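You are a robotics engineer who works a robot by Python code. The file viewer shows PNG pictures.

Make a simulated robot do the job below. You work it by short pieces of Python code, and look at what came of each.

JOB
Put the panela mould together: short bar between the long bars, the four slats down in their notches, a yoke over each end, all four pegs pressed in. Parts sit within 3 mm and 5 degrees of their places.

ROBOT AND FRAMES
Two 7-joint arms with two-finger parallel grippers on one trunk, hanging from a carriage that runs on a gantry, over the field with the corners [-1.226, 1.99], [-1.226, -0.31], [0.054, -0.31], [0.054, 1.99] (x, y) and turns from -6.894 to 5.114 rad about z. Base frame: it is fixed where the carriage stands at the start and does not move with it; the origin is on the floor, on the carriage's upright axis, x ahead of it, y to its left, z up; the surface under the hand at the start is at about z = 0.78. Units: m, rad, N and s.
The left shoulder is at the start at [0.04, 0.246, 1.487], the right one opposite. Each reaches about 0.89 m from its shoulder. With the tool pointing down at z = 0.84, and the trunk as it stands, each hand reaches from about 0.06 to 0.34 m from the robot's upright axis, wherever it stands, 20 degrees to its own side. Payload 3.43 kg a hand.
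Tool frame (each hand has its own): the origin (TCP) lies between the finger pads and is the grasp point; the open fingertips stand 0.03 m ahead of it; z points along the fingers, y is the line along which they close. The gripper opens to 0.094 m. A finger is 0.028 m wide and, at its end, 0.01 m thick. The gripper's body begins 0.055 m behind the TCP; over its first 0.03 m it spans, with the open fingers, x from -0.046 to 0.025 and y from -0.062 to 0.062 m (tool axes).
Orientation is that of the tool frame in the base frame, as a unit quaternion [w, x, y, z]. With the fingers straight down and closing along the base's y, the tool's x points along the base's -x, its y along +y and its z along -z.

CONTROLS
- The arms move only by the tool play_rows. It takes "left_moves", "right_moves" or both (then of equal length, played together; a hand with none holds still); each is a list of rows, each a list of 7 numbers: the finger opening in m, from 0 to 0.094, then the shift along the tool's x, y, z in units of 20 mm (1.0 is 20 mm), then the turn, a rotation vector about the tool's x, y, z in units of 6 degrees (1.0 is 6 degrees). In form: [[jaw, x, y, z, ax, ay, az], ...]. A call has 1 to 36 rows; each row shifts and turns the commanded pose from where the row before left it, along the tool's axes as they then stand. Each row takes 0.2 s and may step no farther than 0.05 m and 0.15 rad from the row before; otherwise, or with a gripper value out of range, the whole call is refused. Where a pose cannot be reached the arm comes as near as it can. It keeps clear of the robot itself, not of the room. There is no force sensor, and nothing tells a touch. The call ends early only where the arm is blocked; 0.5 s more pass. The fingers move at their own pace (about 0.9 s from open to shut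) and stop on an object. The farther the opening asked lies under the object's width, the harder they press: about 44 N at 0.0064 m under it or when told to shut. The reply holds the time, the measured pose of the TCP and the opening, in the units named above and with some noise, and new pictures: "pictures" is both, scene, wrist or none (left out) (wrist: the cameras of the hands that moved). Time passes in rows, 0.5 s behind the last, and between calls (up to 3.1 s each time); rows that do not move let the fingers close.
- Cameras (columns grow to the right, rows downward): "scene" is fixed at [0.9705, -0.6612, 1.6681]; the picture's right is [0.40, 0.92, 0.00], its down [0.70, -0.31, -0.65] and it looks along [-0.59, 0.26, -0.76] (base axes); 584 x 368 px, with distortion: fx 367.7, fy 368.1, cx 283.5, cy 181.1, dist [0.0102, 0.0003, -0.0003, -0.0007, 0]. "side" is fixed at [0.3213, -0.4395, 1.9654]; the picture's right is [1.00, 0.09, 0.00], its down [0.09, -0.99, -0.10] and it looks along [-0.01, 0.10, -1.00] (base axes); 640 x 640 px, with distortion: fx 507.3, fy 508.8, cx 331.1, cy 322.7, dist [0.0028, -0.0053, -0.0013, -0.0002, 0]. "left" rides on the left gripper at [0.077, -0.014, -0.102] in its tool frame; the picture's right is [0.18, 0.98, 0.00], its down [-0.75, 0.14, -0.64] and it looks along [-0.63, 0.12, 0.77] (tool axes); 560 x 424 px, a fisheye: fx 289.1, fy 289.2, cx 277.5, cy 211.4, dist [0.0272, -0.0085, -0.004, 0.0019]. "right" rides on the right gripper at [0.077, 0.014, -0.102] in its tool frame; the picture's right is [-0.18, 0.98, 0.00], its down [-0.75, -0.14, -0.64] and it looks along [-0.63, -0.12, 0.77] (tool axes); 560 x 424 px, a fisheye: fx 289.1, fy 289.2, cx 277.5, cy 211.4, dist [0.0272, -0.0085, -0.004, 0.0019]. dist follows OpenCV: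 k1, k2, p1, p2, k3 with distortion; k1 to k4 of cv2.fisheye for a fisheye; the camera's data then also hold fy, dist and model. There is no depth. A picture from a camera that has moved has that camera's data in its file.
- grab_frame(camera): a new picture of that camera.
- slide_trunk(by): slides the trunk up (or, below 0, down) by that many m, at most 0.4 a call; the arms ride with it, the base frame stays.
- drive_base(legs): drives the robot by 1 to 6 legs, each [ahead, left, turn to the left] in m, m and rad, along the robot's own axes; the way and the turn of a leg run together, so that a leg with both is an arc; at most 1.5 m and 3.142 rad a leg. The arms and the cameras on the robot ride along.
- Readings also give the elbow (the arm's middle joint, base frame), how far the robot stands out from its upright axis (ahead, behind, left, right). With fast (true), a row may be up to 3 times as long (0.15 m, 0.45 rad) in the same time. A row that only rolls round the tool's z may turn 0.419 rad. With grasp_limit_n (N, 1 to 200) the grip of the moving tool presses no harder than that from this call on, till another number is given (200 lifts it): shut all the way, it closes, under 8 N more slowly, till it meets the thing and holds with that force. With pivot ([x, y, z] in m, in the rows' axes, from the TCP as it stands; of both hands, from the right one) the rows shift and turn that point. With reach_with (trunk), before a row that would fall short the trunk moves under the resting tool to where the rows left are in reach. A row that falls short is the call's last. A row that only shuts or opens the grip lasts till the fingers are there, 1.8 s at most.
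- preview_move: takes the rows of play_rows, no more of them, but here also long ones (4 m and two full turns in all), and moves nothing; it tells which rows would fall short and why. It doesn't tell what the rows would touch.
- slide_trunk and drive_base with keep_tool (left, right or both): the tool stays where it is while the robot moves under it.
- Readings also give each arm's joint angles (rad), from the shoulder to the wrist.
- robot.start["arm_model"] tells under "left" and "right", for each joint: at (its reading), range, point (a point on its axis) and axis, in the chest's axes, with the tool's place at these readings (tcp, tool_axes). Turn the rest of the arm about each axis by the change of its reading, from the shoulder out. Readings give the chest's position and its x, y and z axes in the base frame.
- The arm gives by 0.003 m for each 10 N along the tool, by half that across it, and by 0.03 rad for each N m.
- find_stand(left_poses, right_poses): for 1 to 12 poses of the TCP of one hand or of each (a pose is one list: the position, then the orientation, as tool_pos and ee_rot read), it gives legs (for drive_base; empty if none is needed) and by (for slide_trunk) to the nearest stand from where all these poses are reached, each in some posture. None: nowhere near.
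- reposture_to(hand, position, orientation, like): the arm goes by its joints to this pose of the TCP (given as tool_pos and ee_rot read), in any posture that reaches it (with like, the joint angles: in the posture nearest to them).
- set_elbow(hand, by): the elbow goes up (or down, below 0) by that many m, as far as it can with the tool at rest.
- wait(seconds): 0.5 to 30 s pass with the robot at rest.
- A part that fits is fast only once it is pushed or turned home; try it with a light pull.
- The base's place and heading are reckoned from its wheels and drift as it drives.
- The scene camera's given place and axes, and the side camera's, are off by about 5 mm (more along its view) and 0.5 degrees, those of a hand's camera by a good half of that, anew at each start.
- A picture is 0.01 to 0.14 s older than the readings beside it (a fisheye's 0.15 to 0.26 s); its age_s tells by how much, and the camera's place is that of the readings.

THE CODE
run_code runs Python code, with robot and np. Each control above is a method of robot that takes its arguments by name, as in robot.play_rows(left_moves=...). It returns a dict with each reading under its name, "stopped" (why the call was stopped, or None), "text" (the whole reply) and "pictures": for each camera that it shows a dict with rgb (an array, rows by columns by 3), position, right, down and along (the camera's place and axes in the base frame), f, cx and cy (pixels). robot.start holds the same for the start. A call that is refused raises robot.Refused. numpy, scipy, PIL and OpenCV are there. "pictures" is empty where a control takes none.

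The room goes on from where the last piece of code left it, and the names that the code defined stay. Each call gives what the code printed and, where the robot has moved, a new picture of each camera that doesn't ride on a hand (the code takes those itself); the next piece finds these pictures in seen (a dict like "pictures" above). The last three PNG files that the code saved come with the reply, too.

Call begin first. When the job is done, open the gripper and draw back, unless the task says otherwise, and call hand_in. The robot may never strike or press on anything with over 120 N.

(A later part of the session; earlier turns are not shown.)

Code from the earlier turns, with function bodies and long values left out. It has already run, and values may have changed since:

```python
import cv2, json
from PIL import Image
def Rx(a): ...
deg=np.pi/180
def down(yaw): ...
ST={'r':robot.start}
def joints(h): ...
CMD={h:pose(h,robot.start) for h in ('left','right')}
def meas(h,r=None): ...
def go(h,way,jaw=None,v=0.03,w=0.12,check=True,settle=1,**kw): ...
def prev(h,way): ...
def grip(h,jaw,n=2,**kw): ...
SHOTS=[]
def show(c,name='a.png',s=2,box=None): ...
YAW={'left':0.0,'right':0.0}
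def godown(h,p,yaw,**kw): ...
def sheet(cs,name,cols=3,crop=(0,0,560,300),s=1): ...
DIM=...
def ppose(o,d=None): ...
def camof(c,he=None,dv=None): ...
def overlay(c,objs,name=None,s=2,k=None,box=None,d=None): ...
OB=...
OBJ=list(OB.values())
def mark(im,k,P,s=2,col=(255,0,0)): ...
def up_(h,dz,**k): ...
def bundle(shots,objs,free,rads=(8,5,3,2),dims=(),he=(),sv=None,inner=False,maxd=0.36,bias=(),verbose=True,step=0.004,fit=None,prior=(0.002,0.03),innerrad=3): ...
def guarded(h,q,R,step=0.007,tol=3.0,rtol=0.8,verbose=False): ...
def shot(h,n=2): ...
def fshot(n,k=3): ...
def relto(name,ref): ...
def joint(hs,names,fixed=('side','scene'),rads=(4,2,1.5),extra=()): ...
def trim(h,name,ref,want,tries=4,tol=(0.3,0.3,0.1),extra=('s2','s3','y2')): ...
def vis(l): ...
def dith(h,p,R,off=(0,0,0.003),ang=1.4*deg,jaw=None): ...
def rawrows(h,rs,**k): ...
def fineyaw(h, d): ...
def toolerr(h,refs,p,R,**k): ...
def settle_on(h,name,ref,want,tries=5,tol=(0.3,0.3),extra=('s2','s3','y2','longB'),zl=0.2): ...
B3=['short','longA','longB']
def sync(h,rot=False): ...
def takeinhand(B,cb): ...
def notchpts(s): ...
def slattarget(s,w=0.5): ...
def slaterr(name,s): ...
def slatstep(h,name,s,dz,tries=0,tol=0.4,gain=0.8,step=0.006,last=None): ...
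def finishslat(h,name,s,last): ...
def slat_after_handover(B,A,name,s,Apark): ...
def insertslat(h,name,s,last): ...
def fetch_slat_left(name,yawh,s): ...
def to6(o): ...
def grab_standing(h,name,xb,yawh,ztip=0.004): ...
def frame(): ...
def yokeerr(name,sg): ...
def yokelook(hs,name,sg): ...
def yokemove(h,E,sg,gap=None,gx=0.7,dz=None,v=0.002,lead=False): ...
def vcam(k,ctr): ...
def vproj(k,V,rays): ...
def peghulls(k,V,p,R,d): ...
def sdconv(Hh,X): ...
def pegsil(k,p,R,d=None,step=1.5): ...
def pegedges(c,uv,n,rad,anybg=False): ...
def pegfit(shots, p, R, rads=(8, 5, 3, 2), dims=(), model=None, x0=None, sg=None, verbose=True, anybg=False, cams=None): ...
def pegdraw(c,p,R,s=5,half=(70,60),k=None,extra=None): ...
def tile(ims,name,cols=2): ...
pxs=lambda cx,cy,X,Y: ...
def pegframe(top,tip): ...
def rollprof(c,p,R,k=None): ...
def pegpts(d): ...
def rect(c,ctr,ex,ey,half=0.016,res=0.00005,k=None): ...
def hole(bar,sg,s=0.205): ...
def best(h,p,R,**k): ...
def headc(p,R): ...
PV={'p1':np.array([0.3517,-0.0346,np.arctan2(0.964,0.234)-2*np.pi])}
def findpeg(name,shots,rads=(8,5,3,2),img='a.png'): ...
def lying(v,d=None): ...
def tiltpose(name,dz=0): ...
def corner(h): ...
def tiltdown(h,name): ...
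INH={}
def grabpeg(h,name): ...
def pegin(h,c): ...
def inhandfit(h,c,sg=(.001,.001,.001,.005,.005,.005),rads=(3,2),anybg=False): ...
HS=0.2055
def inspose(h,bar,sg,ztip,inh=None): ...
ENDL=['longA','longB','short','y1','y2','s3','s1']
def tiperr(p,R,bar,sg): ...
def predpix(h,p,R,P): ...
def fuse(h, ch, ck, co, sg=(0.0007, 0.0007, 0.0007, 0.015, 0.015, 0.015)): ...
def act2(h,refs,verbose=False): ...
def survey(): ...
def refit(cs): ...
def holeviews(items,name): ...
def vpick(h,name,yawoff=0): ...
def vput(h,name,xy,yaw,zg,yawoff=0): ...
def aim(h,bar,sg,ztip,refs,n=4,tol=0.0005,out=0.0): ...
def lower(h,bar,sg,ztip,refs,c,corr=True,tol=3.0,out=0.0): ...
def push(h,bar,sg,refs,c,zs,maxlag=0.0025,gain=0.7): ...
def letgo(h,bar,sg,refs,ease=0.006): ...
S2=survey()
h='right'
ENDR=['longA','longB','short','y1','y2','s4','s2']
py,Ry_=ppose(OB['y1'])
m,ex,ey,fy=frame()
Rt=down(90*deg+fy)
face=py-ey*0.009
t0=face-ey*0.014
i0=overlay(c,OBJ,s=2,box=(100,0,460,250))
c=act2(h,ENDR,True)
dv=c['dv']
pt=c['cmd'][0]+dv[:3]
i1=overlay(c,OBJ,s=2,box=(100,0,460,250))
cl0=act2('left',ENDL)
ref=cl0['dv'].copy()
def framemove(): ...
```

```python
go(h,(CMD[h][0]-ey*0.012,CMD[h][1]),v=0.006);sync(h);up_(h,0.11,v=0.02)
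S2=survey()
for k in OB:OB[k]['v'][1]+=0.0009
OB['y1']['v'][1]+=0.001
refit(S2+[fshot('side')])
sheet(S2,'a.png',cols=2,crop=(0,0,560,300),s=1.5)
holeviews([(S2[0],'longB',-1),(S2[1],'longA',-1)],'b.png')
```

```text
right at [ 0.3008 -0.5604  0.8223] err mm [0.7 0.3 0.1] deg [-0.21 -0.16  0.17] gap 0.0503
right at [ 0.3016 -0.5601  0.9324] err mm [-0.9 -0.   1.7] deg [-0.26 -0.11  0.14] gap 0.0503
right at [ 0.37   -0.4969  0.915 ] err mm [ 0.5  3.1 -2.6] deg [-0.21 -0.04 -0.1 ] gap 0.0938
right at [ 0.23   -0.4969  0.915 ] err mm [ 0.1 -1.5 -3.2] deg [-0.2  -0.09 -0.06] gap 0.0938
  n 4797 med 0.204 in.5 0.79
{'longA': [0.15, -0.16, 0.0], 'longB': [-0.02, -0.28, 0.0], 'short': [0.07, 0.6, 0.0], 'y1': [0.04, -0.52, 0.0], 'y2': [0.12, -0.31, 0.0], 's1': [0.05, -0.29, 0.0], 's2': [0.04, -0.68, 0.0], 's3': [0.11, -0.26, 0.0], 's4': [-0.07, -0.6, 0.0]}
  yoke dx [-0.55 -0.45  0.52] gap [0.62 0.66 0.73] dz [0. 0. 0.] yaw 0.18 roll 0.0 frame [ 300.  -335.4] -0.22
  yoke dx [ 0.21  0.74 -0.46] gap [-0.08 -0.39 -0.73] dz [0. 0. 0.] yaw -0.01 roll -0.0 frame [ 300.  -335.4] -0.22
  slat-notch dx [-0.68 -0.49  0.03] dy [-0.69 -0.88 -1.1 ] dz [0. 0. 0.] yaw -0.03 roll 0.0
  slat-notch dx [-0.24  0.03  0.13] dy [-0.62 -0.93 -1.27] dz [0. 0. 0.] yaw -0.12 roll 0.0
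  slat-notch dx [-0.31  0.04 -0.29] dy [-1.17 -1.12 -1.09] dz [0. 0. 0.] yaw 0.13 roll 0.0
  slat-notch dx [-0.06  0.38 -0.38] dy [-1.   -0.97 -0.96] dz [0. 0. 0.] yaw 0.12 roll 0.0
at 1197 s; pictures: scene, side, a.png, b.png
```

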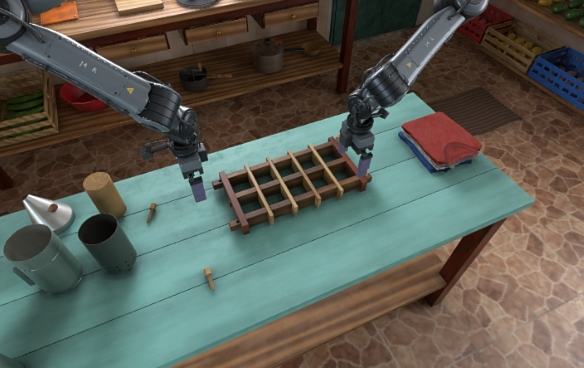

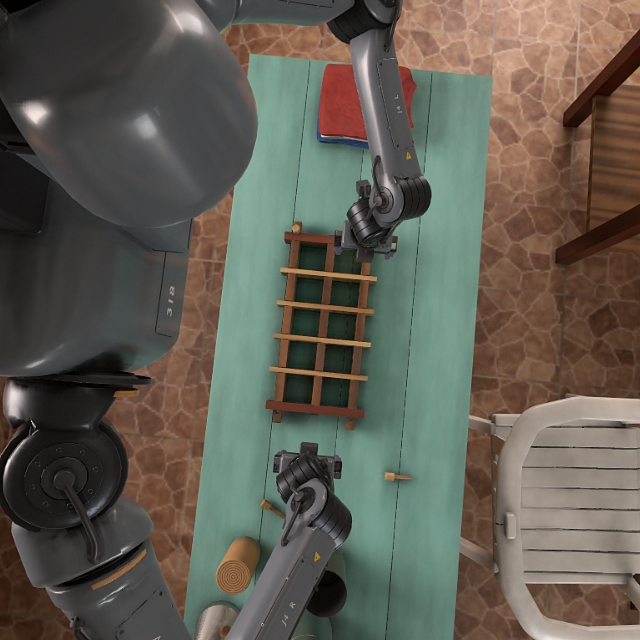

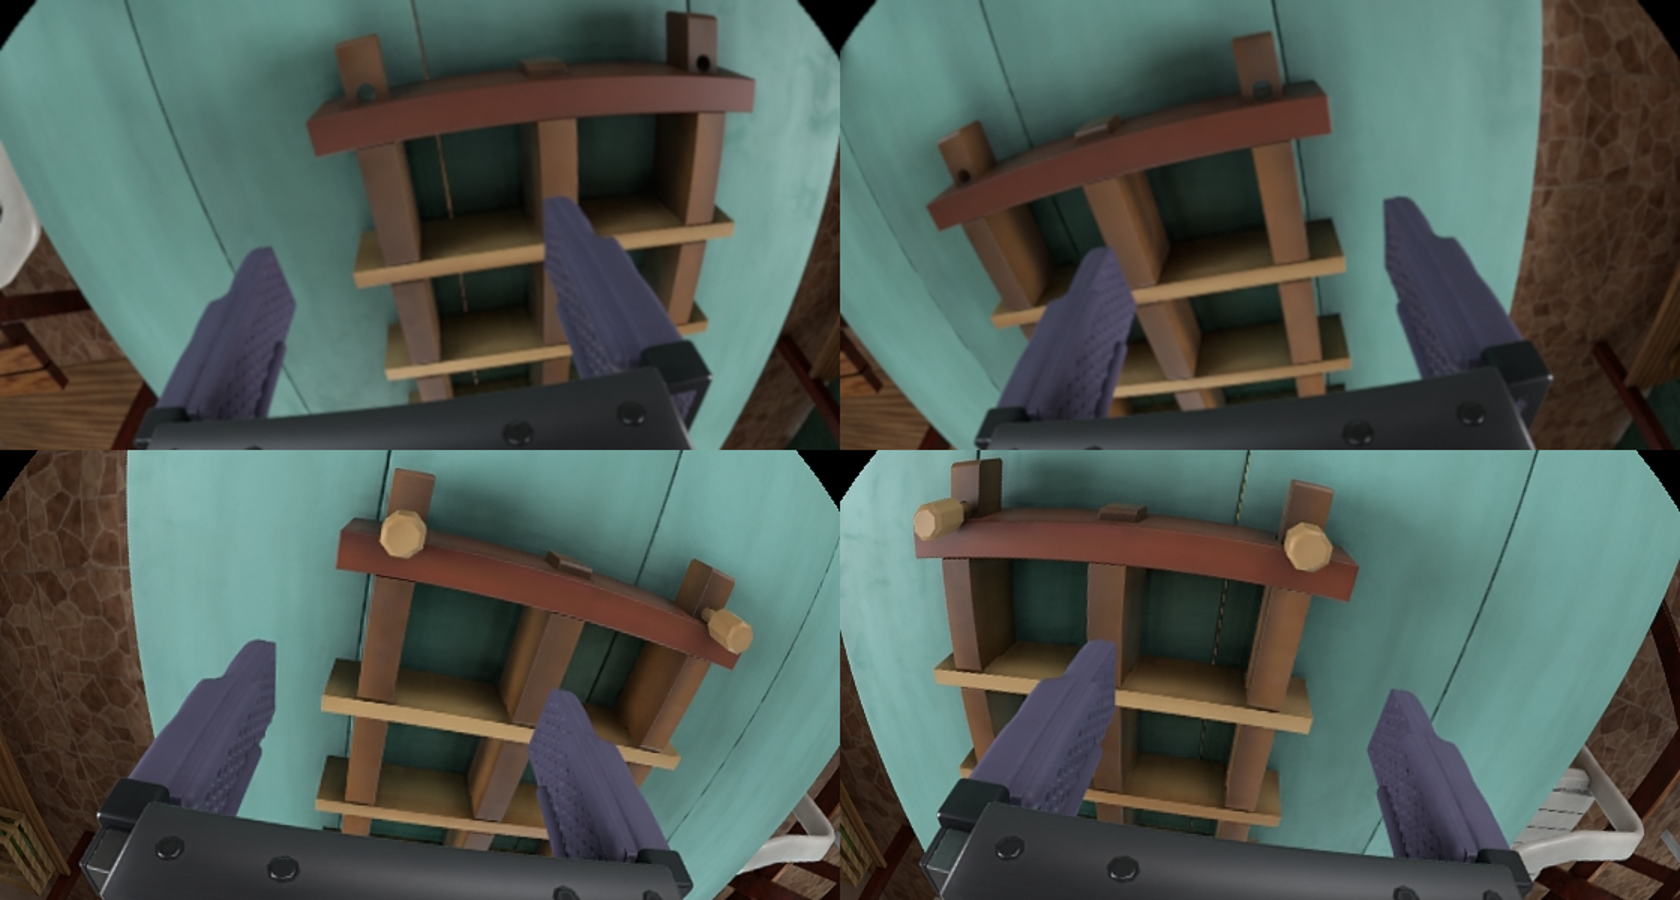

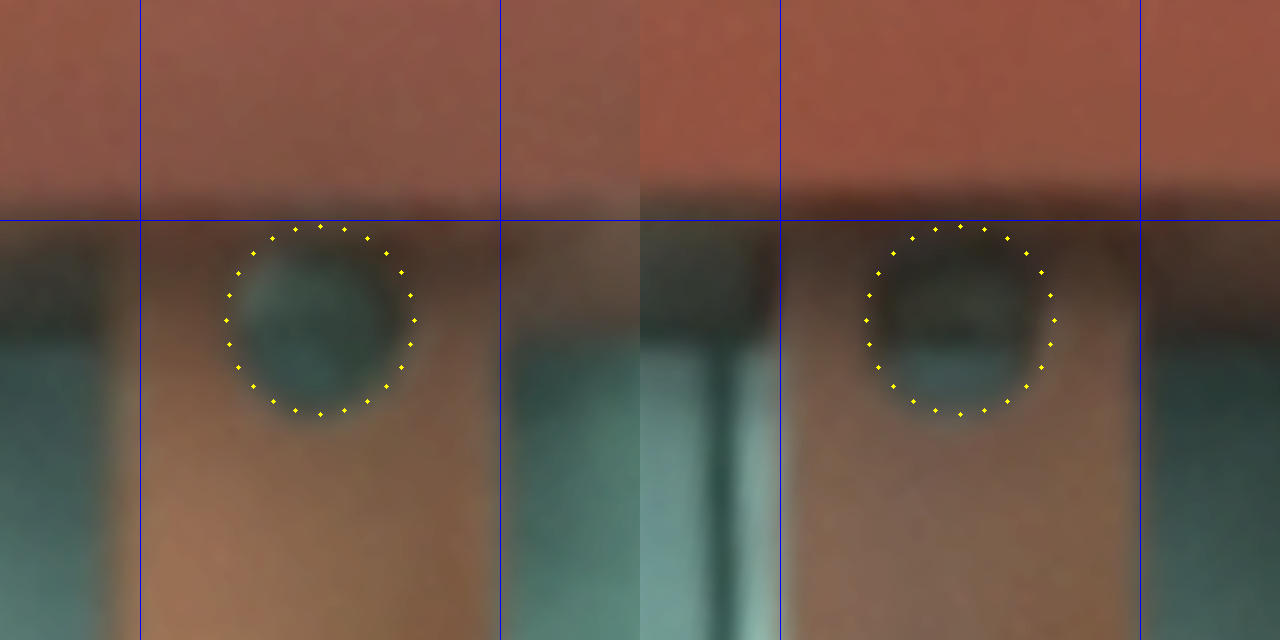

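```python
for k in B3:OB[k]['v'][1]-=0.00055
yokeerr('y1',-1);yokeerr('y2',1)
h='right';sync(h);sync('left');up_('left',0.03,quiet=True)
q,Rt=tiltpose('p4',0.05);print(best(h,q,Rt));print('p3',best(h,*tiltpose('p3',0.0)))
godown(h,[0.47,-0.66,0.93],PV['p4'][2])
go(h,[(q,Rt)]);shot(h,1);sync(h);print(joints(h),corner(h))
c=shot(h);p,R=findpeg('p4',[c],img=None);show(c,'b.png')
p,R=tiltdown(h,'p4');cpre=SHOTS[-1]
```

```text
yoke dx [-0.55 -0.45  0.52] gap [0.07 0.11 0.18] dz [0. 0. 0.] yaw 0.18 roll 0.0 frame [ 300. -336.] -0.22
  yoke dx [ 0.21  0.74 -0.47] gap [ 0.47  0.16 -0.18] dz [0. 0. 0.] yaw -0.01 roll -0.0 frame [ 300. -336.] -0.22
1.00 [ 0.4  1.  -1.5  1.5  0.4 -0.5 -1.8] | 0.92 [ 0.   0.9 -0.9  1.5  0.3 -0.4 -2.1]
p3 0.56 [-0.6  0.8 -0.8  1.5  0.9 -0.4 -2. ] | 0.40 [-0.2  0.9 -1.4  1.5  1.1 -0.6 -1.7]
right at [ 0.47 -0.66  0.93] err mm [ 1.5  0.9 -1.1] deg [-0.1   0.11  0.25] gap 0.0938
right at [ 0.4697 -0.6615  0.8626] err mm [ 0.6 -0.4 -1.4] deg [-0.09 -0.02 -0.04] gap 0.0938
[ 0.819  0.922 -2.143  1.503  0.506 -0.588 -1.506] 0.04950012169031559
p4 moved [-0.7  -0.26  0.41] now [ 0.4902 -0.6618] 180.4
right at [ 0.469  -0.6619  0.8326] err mm [ 0.2 -0.2 -0.7] deg [-0.   -0.06  0.01] gap 0.0938
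p4 moved [ 0.93  0.2  -0.28] now [ 0.4912 -0.6616] 180.1
  corner 20.6 head in tool [-21.1  -0.3  38.8] axis [-0.624 -0.005 -0.782]
right guarded to [ 0.4699 -0.6616  0.8186] err [-0.5  -0.5   0.68 -0.08 -0.    0.43]
p4 moved [-0.8  -0.3  -0.21] now [ 0.4904 -0.6619] 179.9
  corner 8.0 head in tool [-12.9  -0.4  29.3] axis [-0.624 -0.004 -0.782]
right guarded to [ 0.4691 -0.6618  0.8126] err [-0.13  0.52 -0.66 -0.1   0.04  0.01]
p4 moved [0.68 0.18 0.29] now [ 0.491  -0.6617] 180.2
  corner 1.3 head in tool [-8.   0.9 24.7] axis [-0.624  0.005 -0.782]
at 1209 s; pictures: scene, side, b.png, a.png
```

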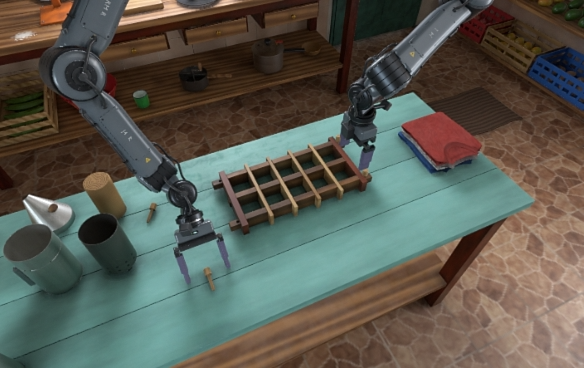

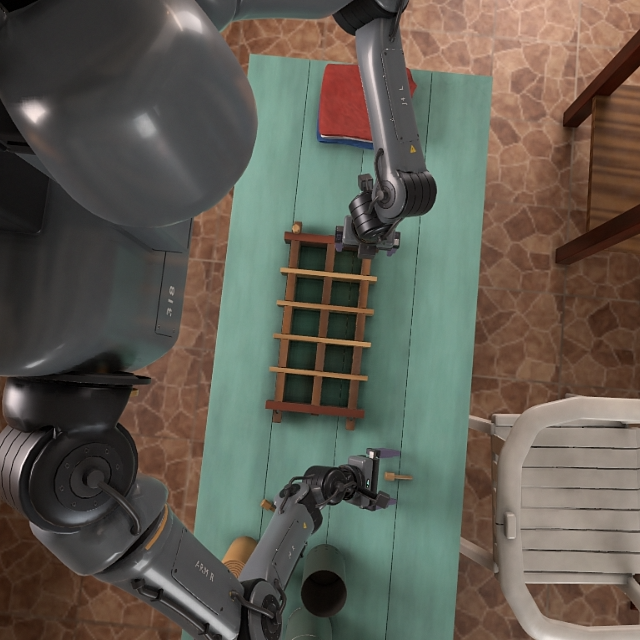

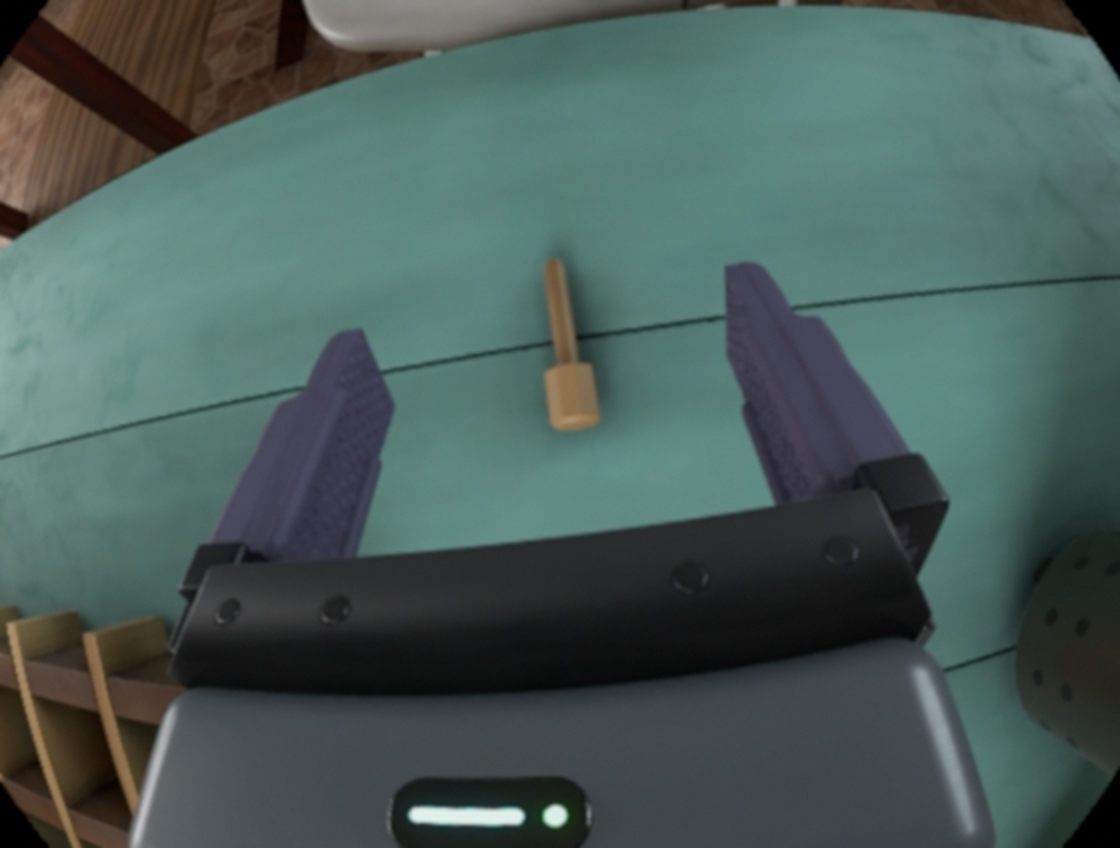

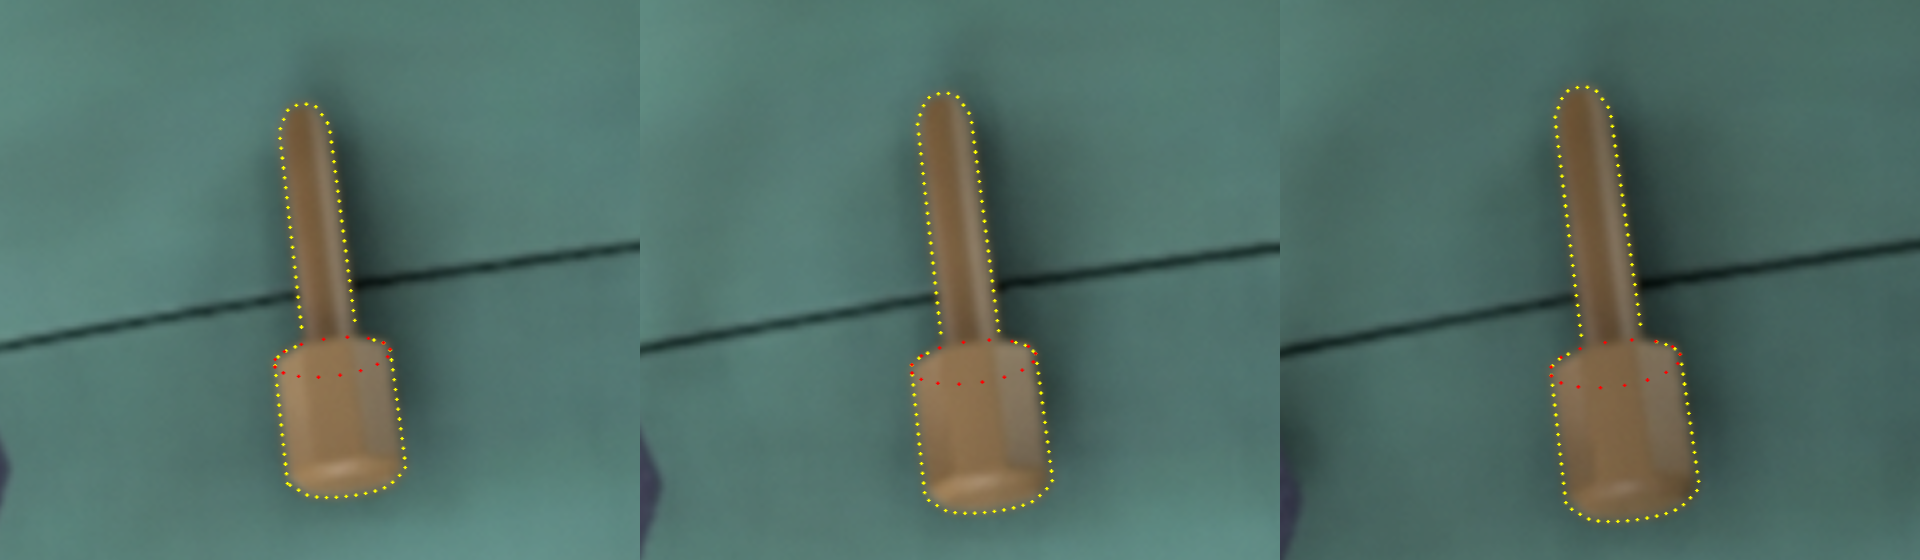

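```python
grip(h,0.04)
c1,c2=grabpeg(h,'p4')
INH[h]=inhandfit(h,cpre,sg=(.001,.001,.001,.01,.003,.01))
INH[h]=inhandfit(h,c2,sg=(.0003,.001,.0003,.02,.005,.02));print(INH[h])
i0=pegdraw(c2,*pegin(h,c2),s=4,half=(90,90))
q,Rt=inspose(h,'longB',-1,0.845);print(q)
yw=PV['p4'][2];sync(h)
go(h,(np.array([0.44,-0.63,0.95]),down(yw)));YAW[h]=yw
godown(h,[0.39,-0.585,0.96],90*deg)
go(h,[(q+[0,0,0.02],Rt),(q,Rt)],v=0.02);shot(h,1);sync(h);print(joints(h))
Rv=Rx(-25*deg)@down(-90*deg);pv=np.array([0.215,-0.405,0.915]);print(predpix('left',pv,Rv,[[0.3825,-0.541,0.845],[0.3825,-0.541,0.89]]),best('left',pv,Rv))
sync('left');go('left',[(np.array([0.28,-0.28,0.95]),down(-90*deg)),(pv,Rv)],jaw=0.01);YAW['left']=-90*deg
cl=act2('left',ENDR,True);cr=act2(h,ENDR,True);print(np.round(cl['dv']*1000,2),np.round(cr['dv']*1000,2));tiperr(*pegin(h,cr),'longB',-1)
i1=pegdraw(cl,*pegin(h,cr),s=8,half=(45,45))
inh,pp,pR=fuse(h,c2,cr,cl);tiperr(pp,pR,'longB',-1)
tile([i0,i1,pegdraw(cr,pp,pR,s=4,half=(90,90)),pegdraw(cl,pp,pR,s=8,half=(45,45))],'a.png');overlay(cl,OBJ,'b.png')
```

```text
right at [ 0.4697 -0.6608  0.8126] err mm [0. 0. 0.] deg [-0.07 -0.    0.08] gap 0.0401
right at [ 0.4697 -0.6608  0.8126] err mm [ 0.  0. -0.] deg [-0.05 -0.    0.02] gap 0.0161
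right at [ 0.4697 -0.6608  0.8126] err mm [ 0.  0. -0.] deg [-0.05 -0.    0.02] gap 0.0155
right at [ 0.4689 -0.6607  0.8621] err mm [-0.4 -0.8  0.8] deg [-0.08  0.08  0.09] gap 0.0154
  in hand change mm [-0.09 -0.02  0.11] deg [-0.04  0.06 -0.03]
  in hand change mm [ 0.34 -0.89  0.22] deg [-0.4   0.07  0.3 ]
(array([-0.0018,  0.    ,  0.0325]), array([[-0.7801, -0.0012, -0.6256],
       [ 0.0017,  1.    , -0.0039],
       [ 0.6256, -0.0041, -0.7801]]))
[ 0.3813 -0.5632  0.9125]
right at [ 0.44 -0.63  0.95] err mm [1.3 1.1 0.4] deg [-0.42 -0.31  0.17] gap 0.0156
right at [ 0.39  -0.585  0.96 ] err mm [0.7 0.7 0.3] deg [-0.24  0.07 -0.04] gap 0.0156
right at [ 0.3813 -0.5632  0.9125] err mm [0.2 0.9 0.8] deg [-0.3  -0.04  0.21] gap 0.0156
[ 0.733  1.073 -1.606  1.623 -0.531  0.225  0.363]
[[409.4845 222.6366]
 [413.301  261.9616]] 0.72 [ 0.3  0.3 -1.4  1.8 -0.7 -0.9  0.5] | 0.56 [-0.3  0.2 -0.9  1.8 -0.4 -1.1 -0.3]
left at [ 0.215 -0.405  0.915] err mm [-1.1 -0.7  1.4] deg [-0.07  0.2  -0.15] gap 0.0105
  n 1370 med 0.196 in.5 0.81
  n 1197 med 0.25 in.5 0.78
[-0.93  0.62 -0.37  0.02 -2.09 -0.39] [-0.96 -0.07 -0.32  4.36 -0.55  0.52]
  tip err x -1.21 out -0.16  z 0.8457 | lean x -0.06 out -0.06 deg
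  in hand change mm [ 0.15 -0.04 -0.22] deg [-0.16  0.28  0.07]
  tip err x -1.33 out 0.35  z 0.8458 | lean x 0.11 out -0.34 deg
at 1229 s; pictures: scene, side, a.png, b.png
```

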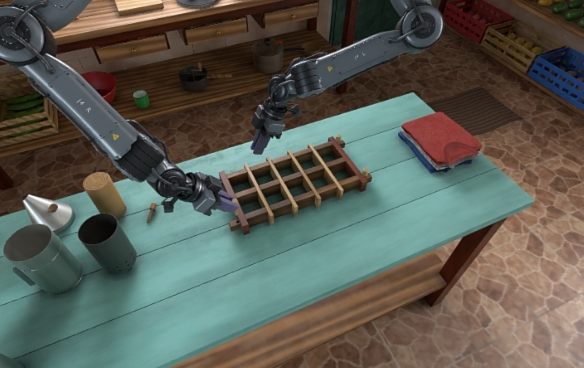

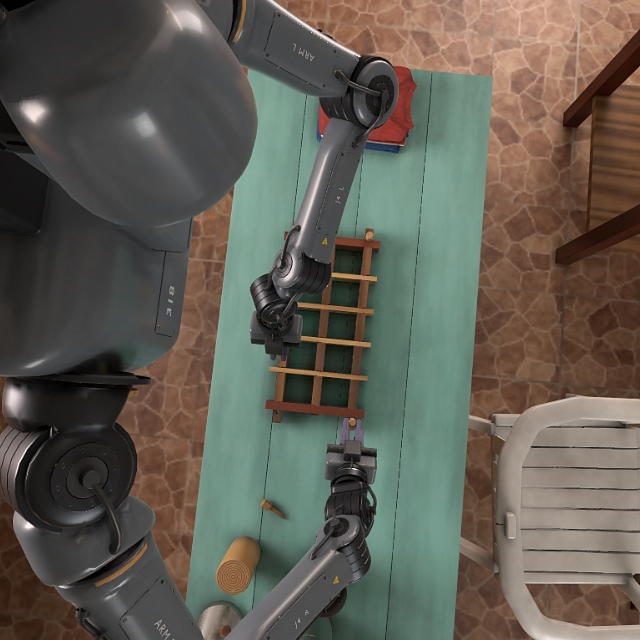

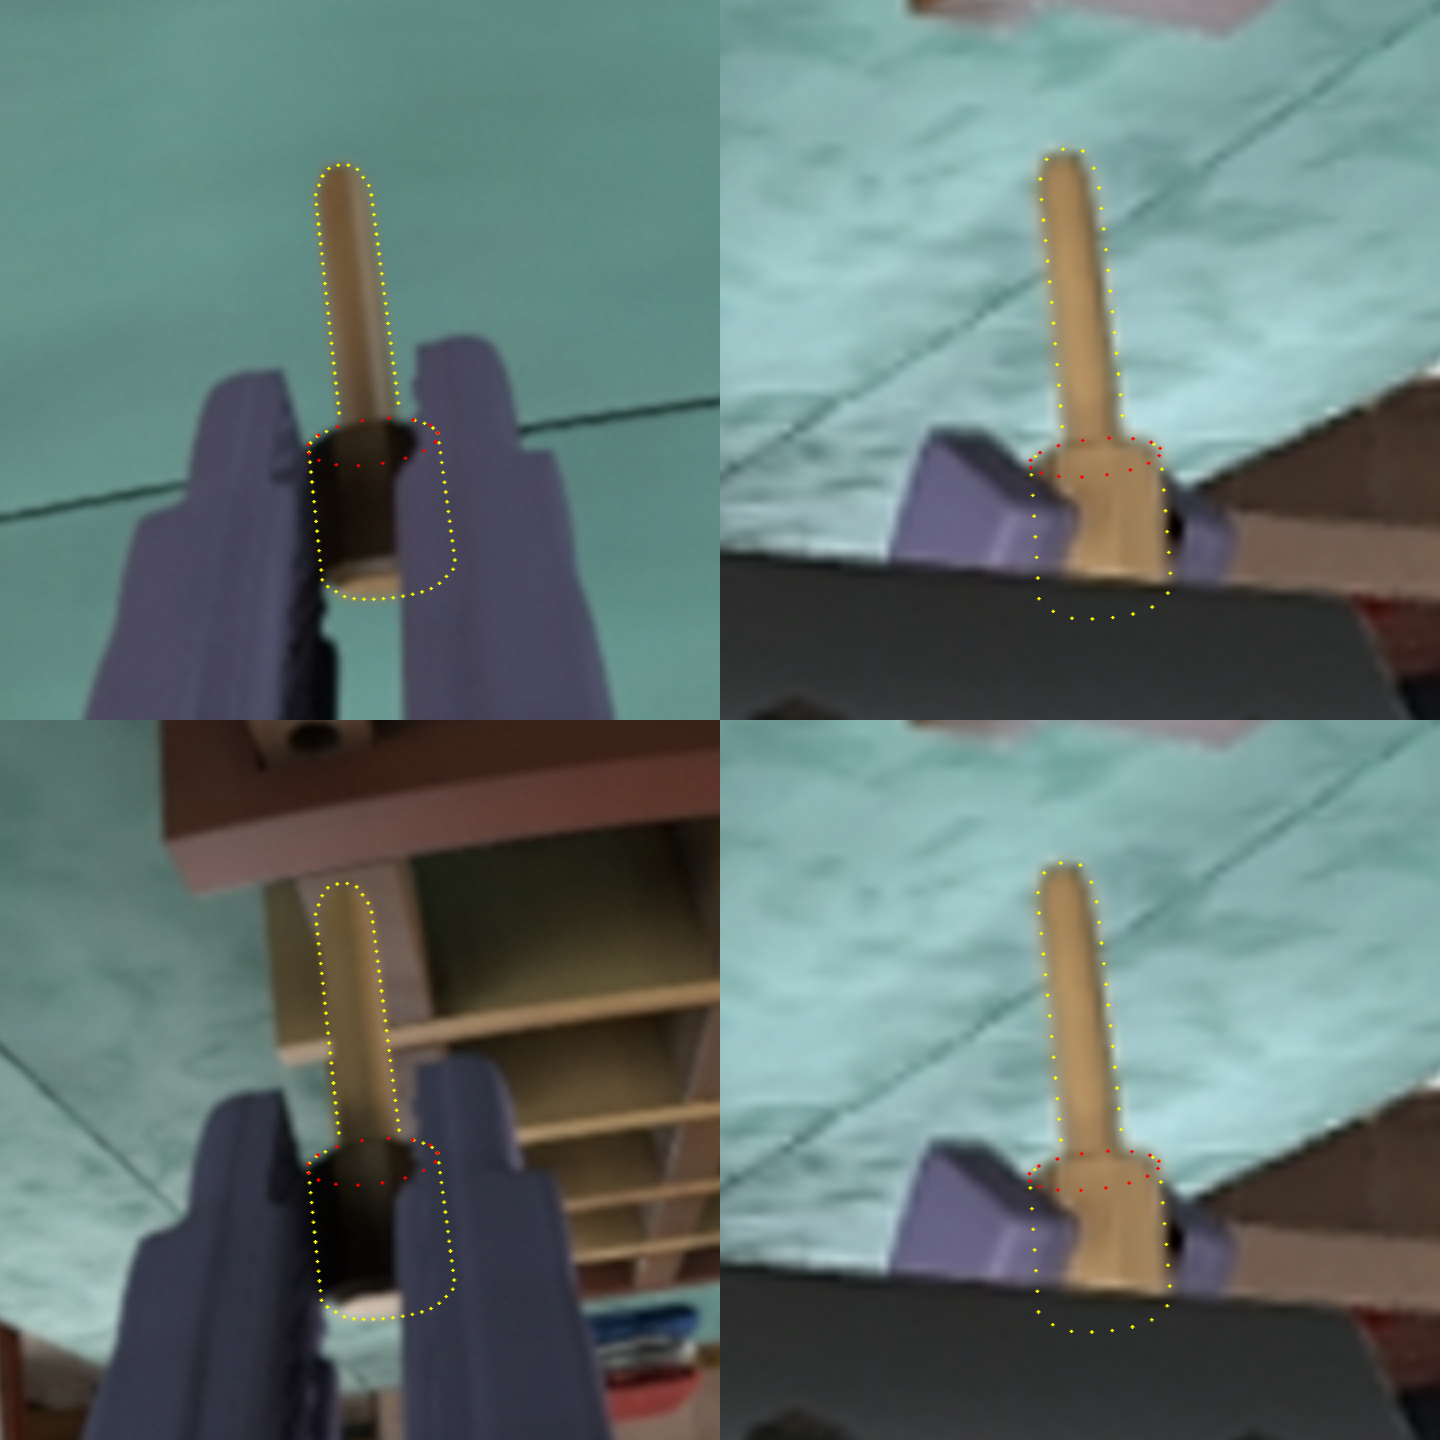

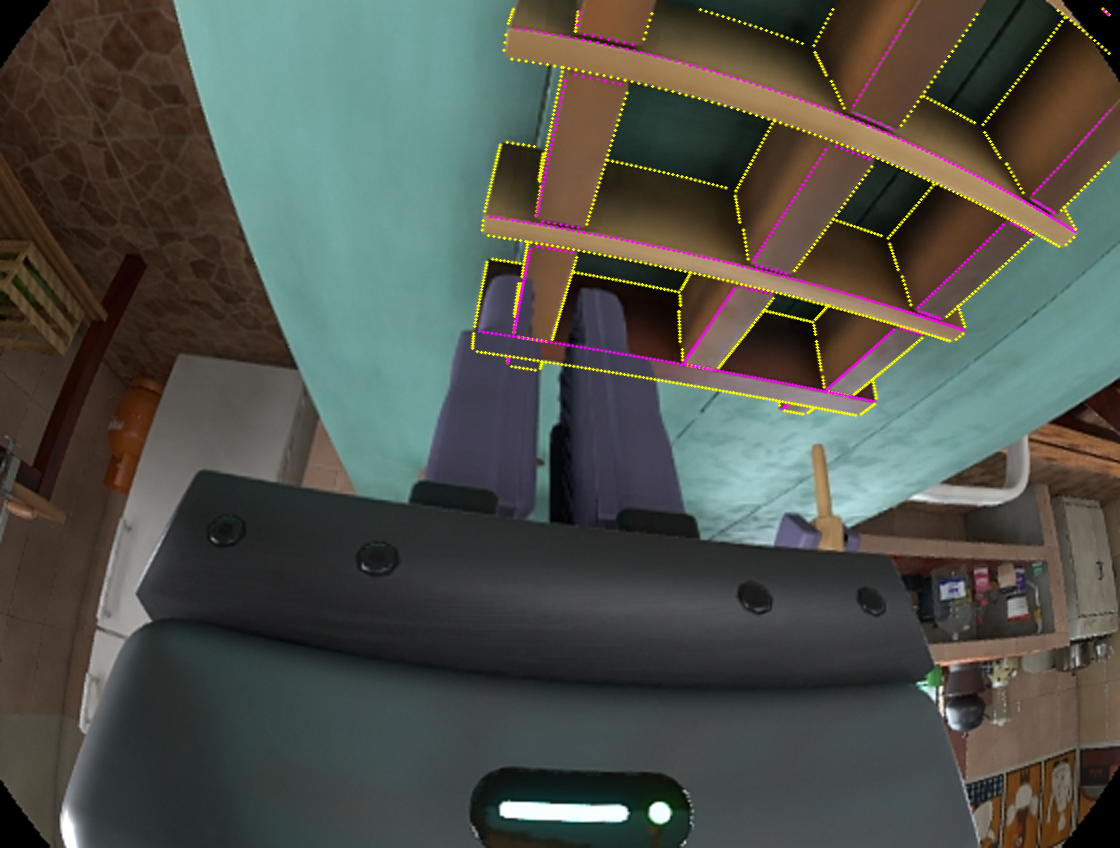

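```python
INH[h]=inh
c,e=aim(h,'longB',-1,0.829,ENDR,out=0.0002)
assert np.linalg.norm(e)<0.0009
c=lower(h,'longB',-1,0.8172,ENDR,c,out=0.0002);tile([pegdraw(c,*pegin(h,c),s=6,half=(70,80),extra=hole('longB',-1,HS)[0])],'b.png',cols=1)
e=tiperr(*pegin(h,c),'longB',-1);assert np.linalg.norm(e)<0.0015
sync(h)
c=push(h,'longB',-1,ENDR,c,[0.8115,0.804,0.795,0.7865],gain=0.9)
```

```text
tip err x -1.33 out 0.36  z 0.8458 | lean x 0.11 out -0.34 deg
right guarded to [ 0.3829 -0.5619  0.8963] err [ 0.16 -0.96  1.15 -0.37 -0.1   0.18]
  tip err x 0.09 out 0.20  z 0.8288 | lean x 0.20 out -0.46 deg
right guarded to [ 0.3822 -0.5627  0.8853] err [ 0.26  0.05 -0.23 -0.37  0.02  0.19]
  tip err x 0.13 out 0.08  z 0.8169 | lean x 0.10 out -0.44 deg
  tip err x 0.13 out 0.08  z 0.8169 | lean x 0.10 out -0.44 deg
aim 0.8115 lag -0.6 trk [-0.5  0.  -1.6 -0.4  0.1  0.2]  tip err x 0.33 out 0.41  z 0.8109 | lean x 0.16 out -0.41 deg
aim 0.8040 lag -0.9 trk [ 0.7 -0.2 -1.1 -0.4 -0.   0.2]  tip err x 0.27 out 0.35  z 0.8031 | lean x 0.12 out -0.38 deg
aim 0.7950 lag -0.4 trk [-0.4  0.2 -0.9 -0.3  0.1  0.2]  tip err x 0.07 out -0.13  z 0.7946 | lean x 0.16 out -0.39 deg
aim 0.7865 lag 0.1 trk [ 0.4 -1.2 -0.7 -0.4 -0.1  0.2]  tip err x -0.14 out 0.38  z 0.7866 | lean x 0.00 out -0.44 deg
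at 1238 s; pictures: scene, side, b.png, a.png
```

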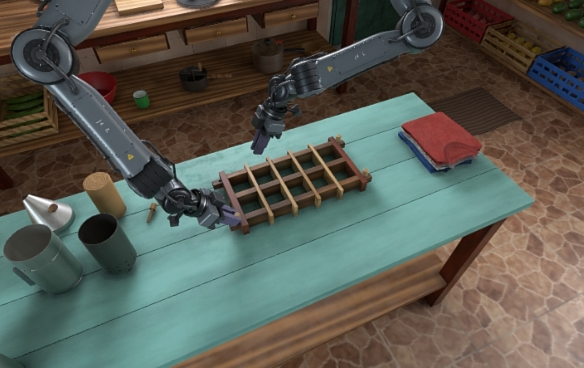

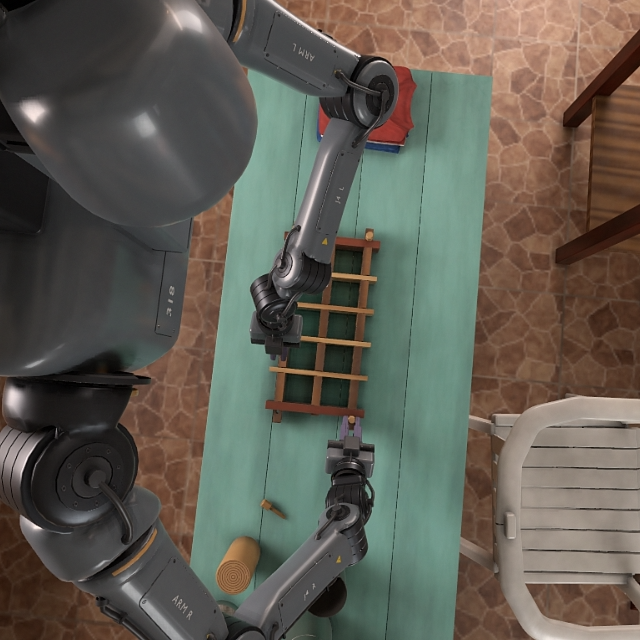

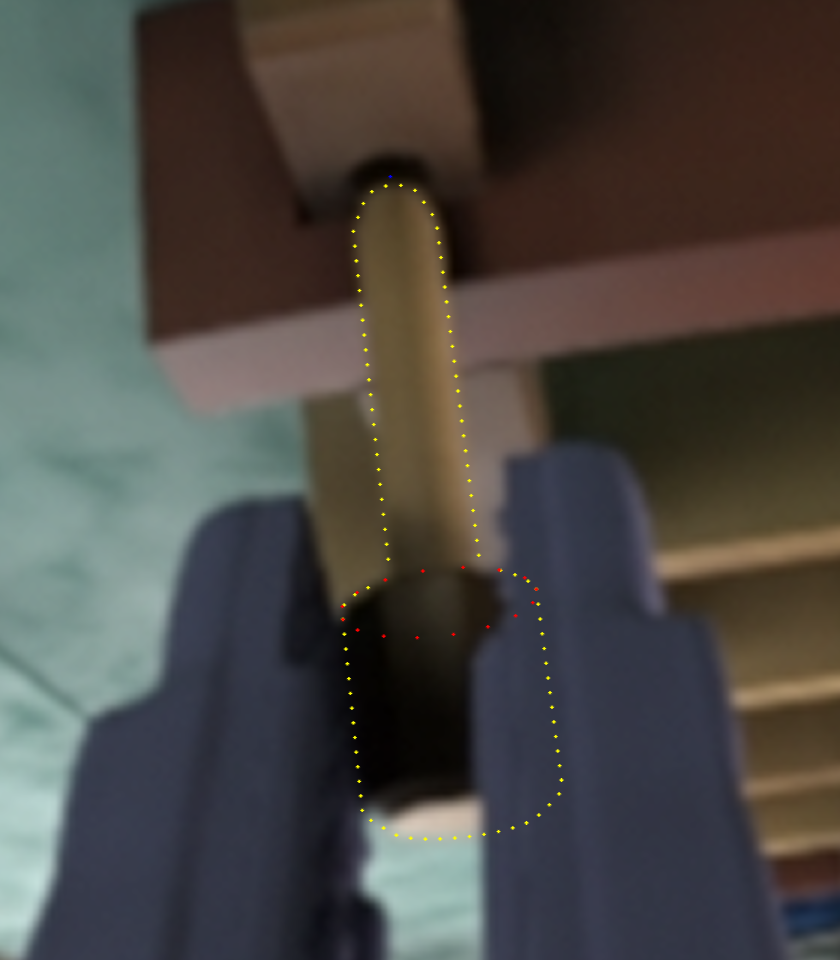

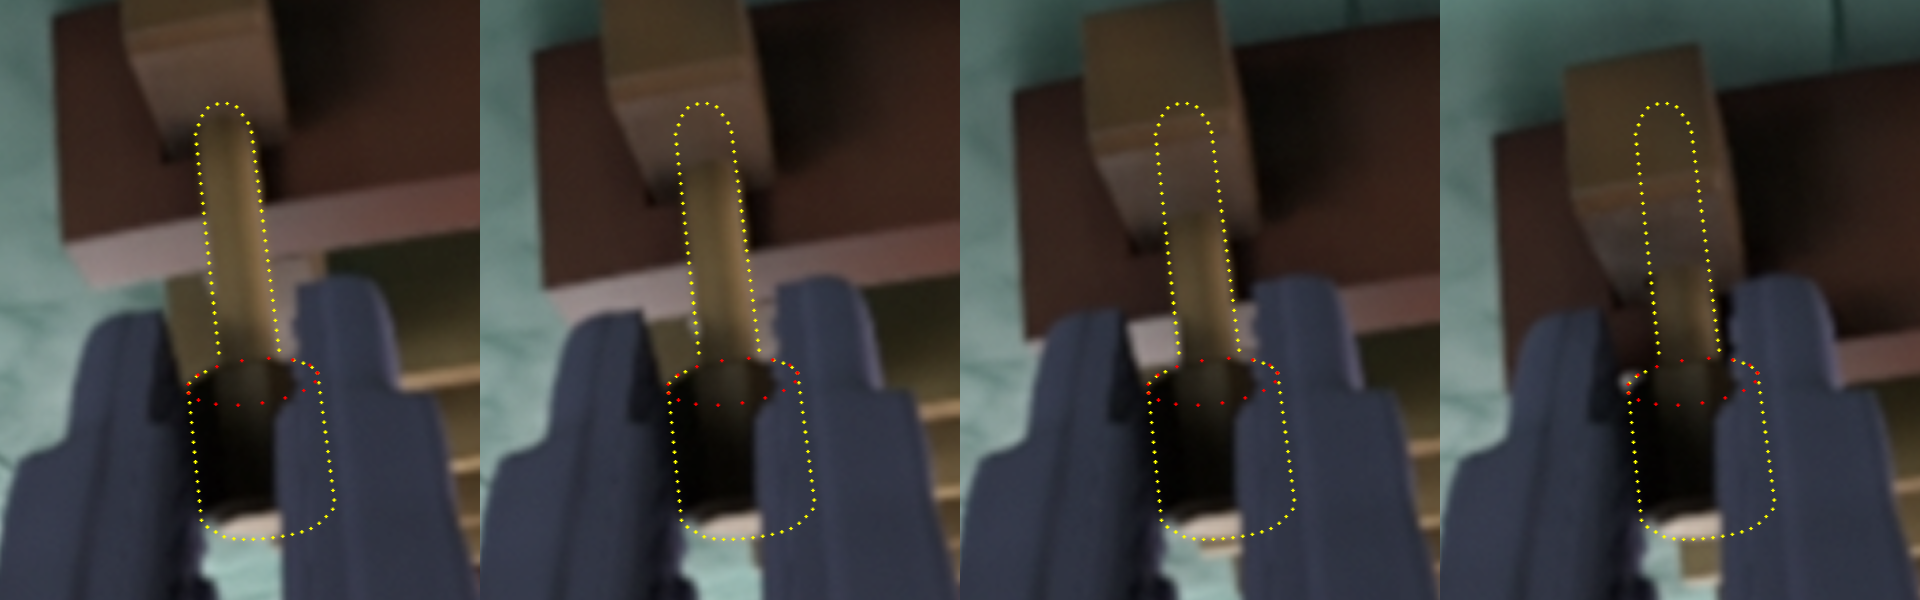

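```python
c=push(h,'longB',-1,ENDR,c,[0.783,0.780,0.777],maxlag=0.008,gain=0.0)
letgo(h,'longB',-1,ENDR)
sync(h);go(h,(np.array([0.36,-0.61,0.96]),down(90*deg)),jaw=0.045);YAW[h]=90*deg
PITCH=7.1*deg;PZ=0.0089;HT=np.array([-0.008,0,0.0240])
godown(h,[0.24,-0.70,0.99],PV['p3'][2])
q,Rt=tiltpose('p3',0.09);print(q,prev(h,(q,Rt))[-300:])
```

```text
aim 0.7830 lag 1.4 trk [ 1.2 -0.4  0.8 -0.1 -0.1  0.3]  tip err x 0.34 out -0.19  z 0.7844 | lean x -0.05 out -0.15 deg
right at [ 0.3815 -0.5623  0.8483] err mm [ 1.4 -1.   3.5] deg [0.19 0.01 0.27] gap 0.0156
aim 0.7800 lag 4.2 trk [ 0.9 -0.4  3.5  0.2  0.1  0.3]  tip err x 0.50 out -0.16  z 0.7842 | lean x 0.12 out 0.14 deg
right at [ 0.3815 -0.5623  0.8453] err mm [ 1.2 -2.7  6.2] deg [0.6  0.19 0.44] gap 0.0156
aim 0.7770 lag 7.2 trk [ 1.5 -1.9  6.4  0.6  0.1  0.5]  tip err x 0.74 out -0.18  z 0.7842 | lean x 0.21 out 0.49 deg
right at [ 0.3815 -0.5623  0.8513] err mm [ 1.4 -0.7  0.9] deg [ 0.05 -0.27  0.27] gap 0.0156
  tip err x 0.62 out -0.11  z 0.7844 | lean x -0.18 out 0.00 deg
right at [ 0.3815 -0.5623  0.8513] err mm [ 1.3  0.7 -0.2] deg [-0.31 -0.03  0.37] gap 0.0241
right at [ 0.3815 -0.5623  0.8513] err mm [ 1.4  0.7 -0.2] deg [-0.36 -0.06  0.32] gap 0.0406
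right at [ 0.3825 -0.5929  0.8902] err mm [-0.  -0.8 -0.8] deg [-0.38 -0.02  0.24] gap 0.0406
right at [ 0.36 -0.61  0.96] err mm [-0.7  0.1  1.5] deg [-0.22 -0.28  0.14] gap 0.0453
right at [ 0.24 -0.7   0.99] err mm [-0.5 -1.4  1.5] deg [-0.13 -0.04  0.31] gap 0.0453
[ 0.1997 -0.7432  0.9028] every row is in reach
at 1251 s; pictures: scene, side, a.png, c.png
```

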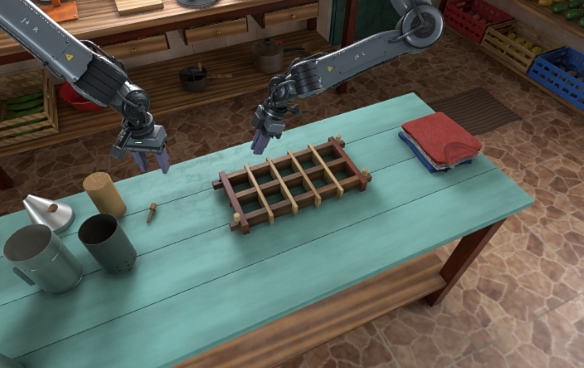

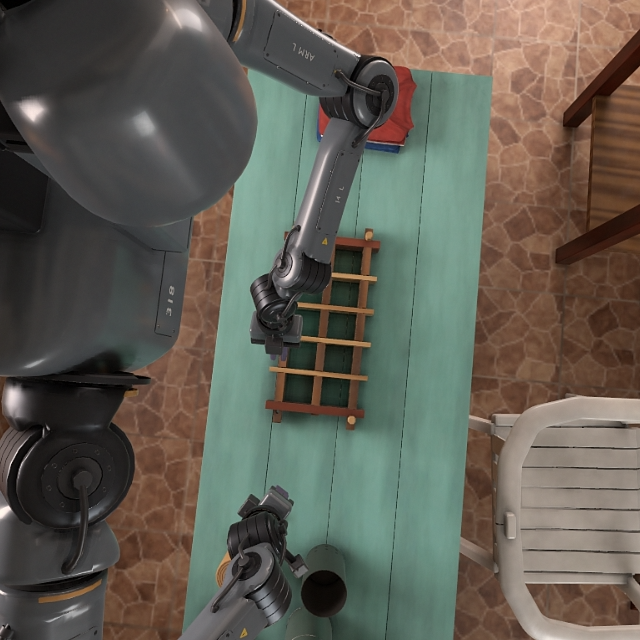

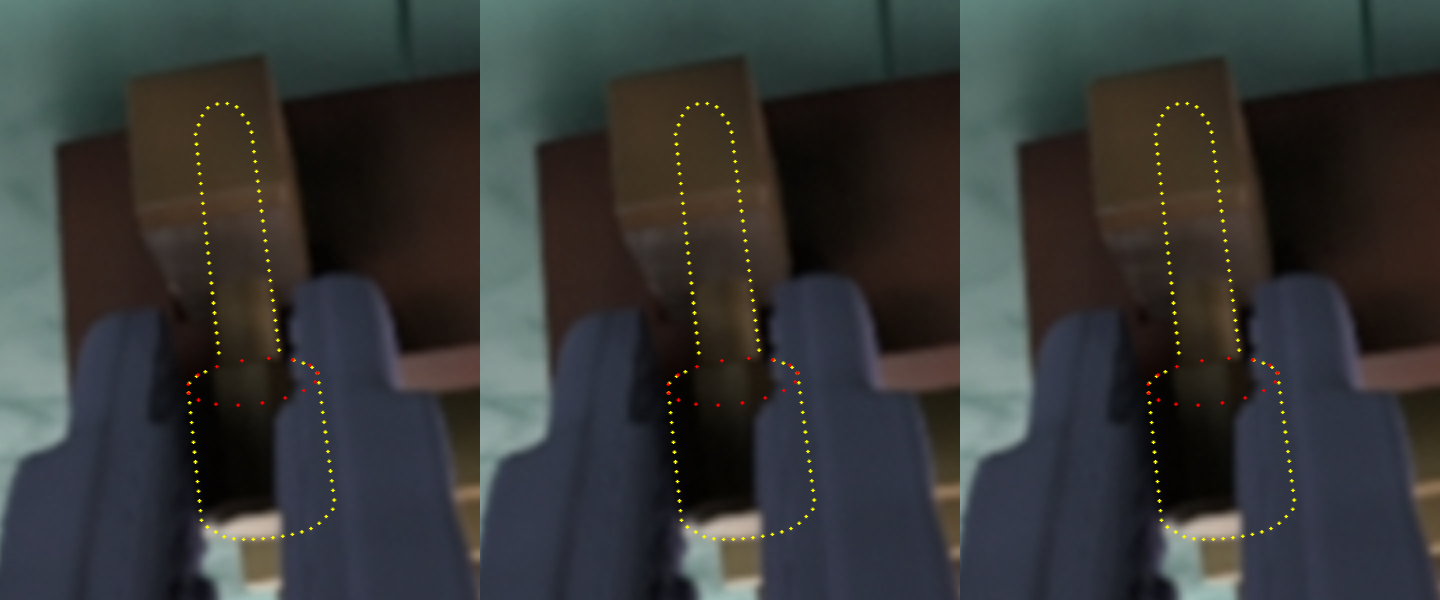

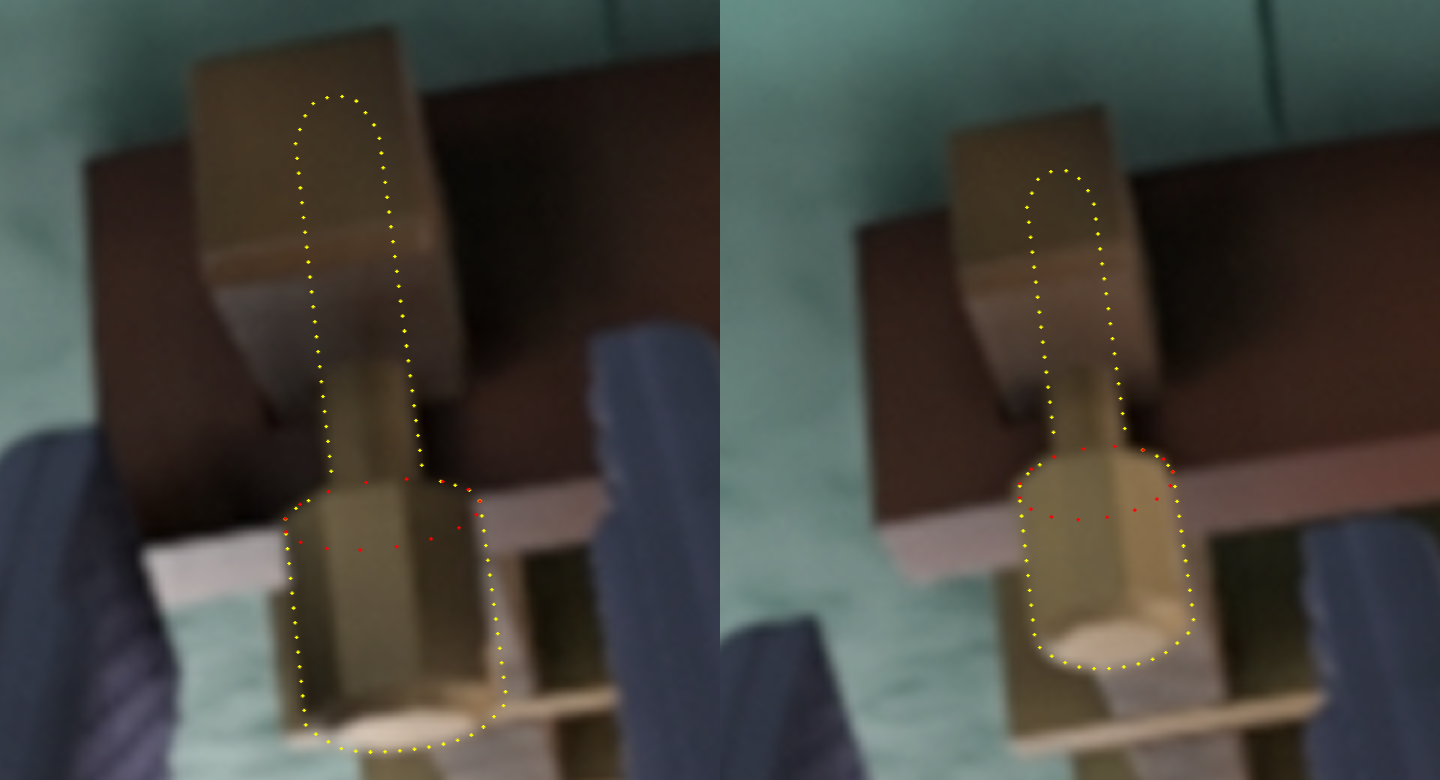

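```python
sync('left');go('left',(np.array([0.36,-0.38,0.94]),Rx(-25*deg)@down(-90*deg)))
q,Rt=tiltpose('p3',0.17);go(h,(q,Rt));print(joints(h),ST['r']['right_elbow'])
ca=shot(h)
q,Rt=tiltpose('p3',0.11);go(h,(q,Rt),v=0.015);shot(h,1);sync(h);print(joints(h),ST['r']['right_elbow'])
c=shot(h);im=cv2.resize(c['rgb'],None,fx=2,fy=2,interpolation=cv2.INTER_CUBIC);t=np.arange(24)*15*deg
for z in(0.78,0.92):mark(im,camof(c),np.stack([0.175+.035*np.cos(t),-0.857+.035*np.sin(t),z+0*t],1))
p,R=lying(PV['p3']);mark(im,camof(c),[p,p-R[:,2]*0.043],col=(255,255,0))
Image.fromarray(im).save('b.png')
```

```text
left at [ 0.36 -0.38  0.94] err mm [-0.6  1.  -0.1] deg [-0.07  0.16 -0.17] gap 0.0105
right at [ 0.1997 -0.7432  0.9828] err mm [-0.6 -0.6  0.4] deg [-0.18  0.19  0.41] gap 0.0453
[-0.093  1.297 -1.716  2.119  1.454 -0.733 -2.058] [0.0639, -0.8685, 1.3508]
right at [ 0.1997 -0.7432  0.9228] err mm [-0.1 -0.3 -0. ] deg [-0.15 -0.    0.41] gap 0.0453
[-0.209  1.178 -1.534  1.913  1.3   -0.719 -1.944] [0.048, -0.8545, 1.3124]
at 1258 s; pictures: scene, side, b.png
```

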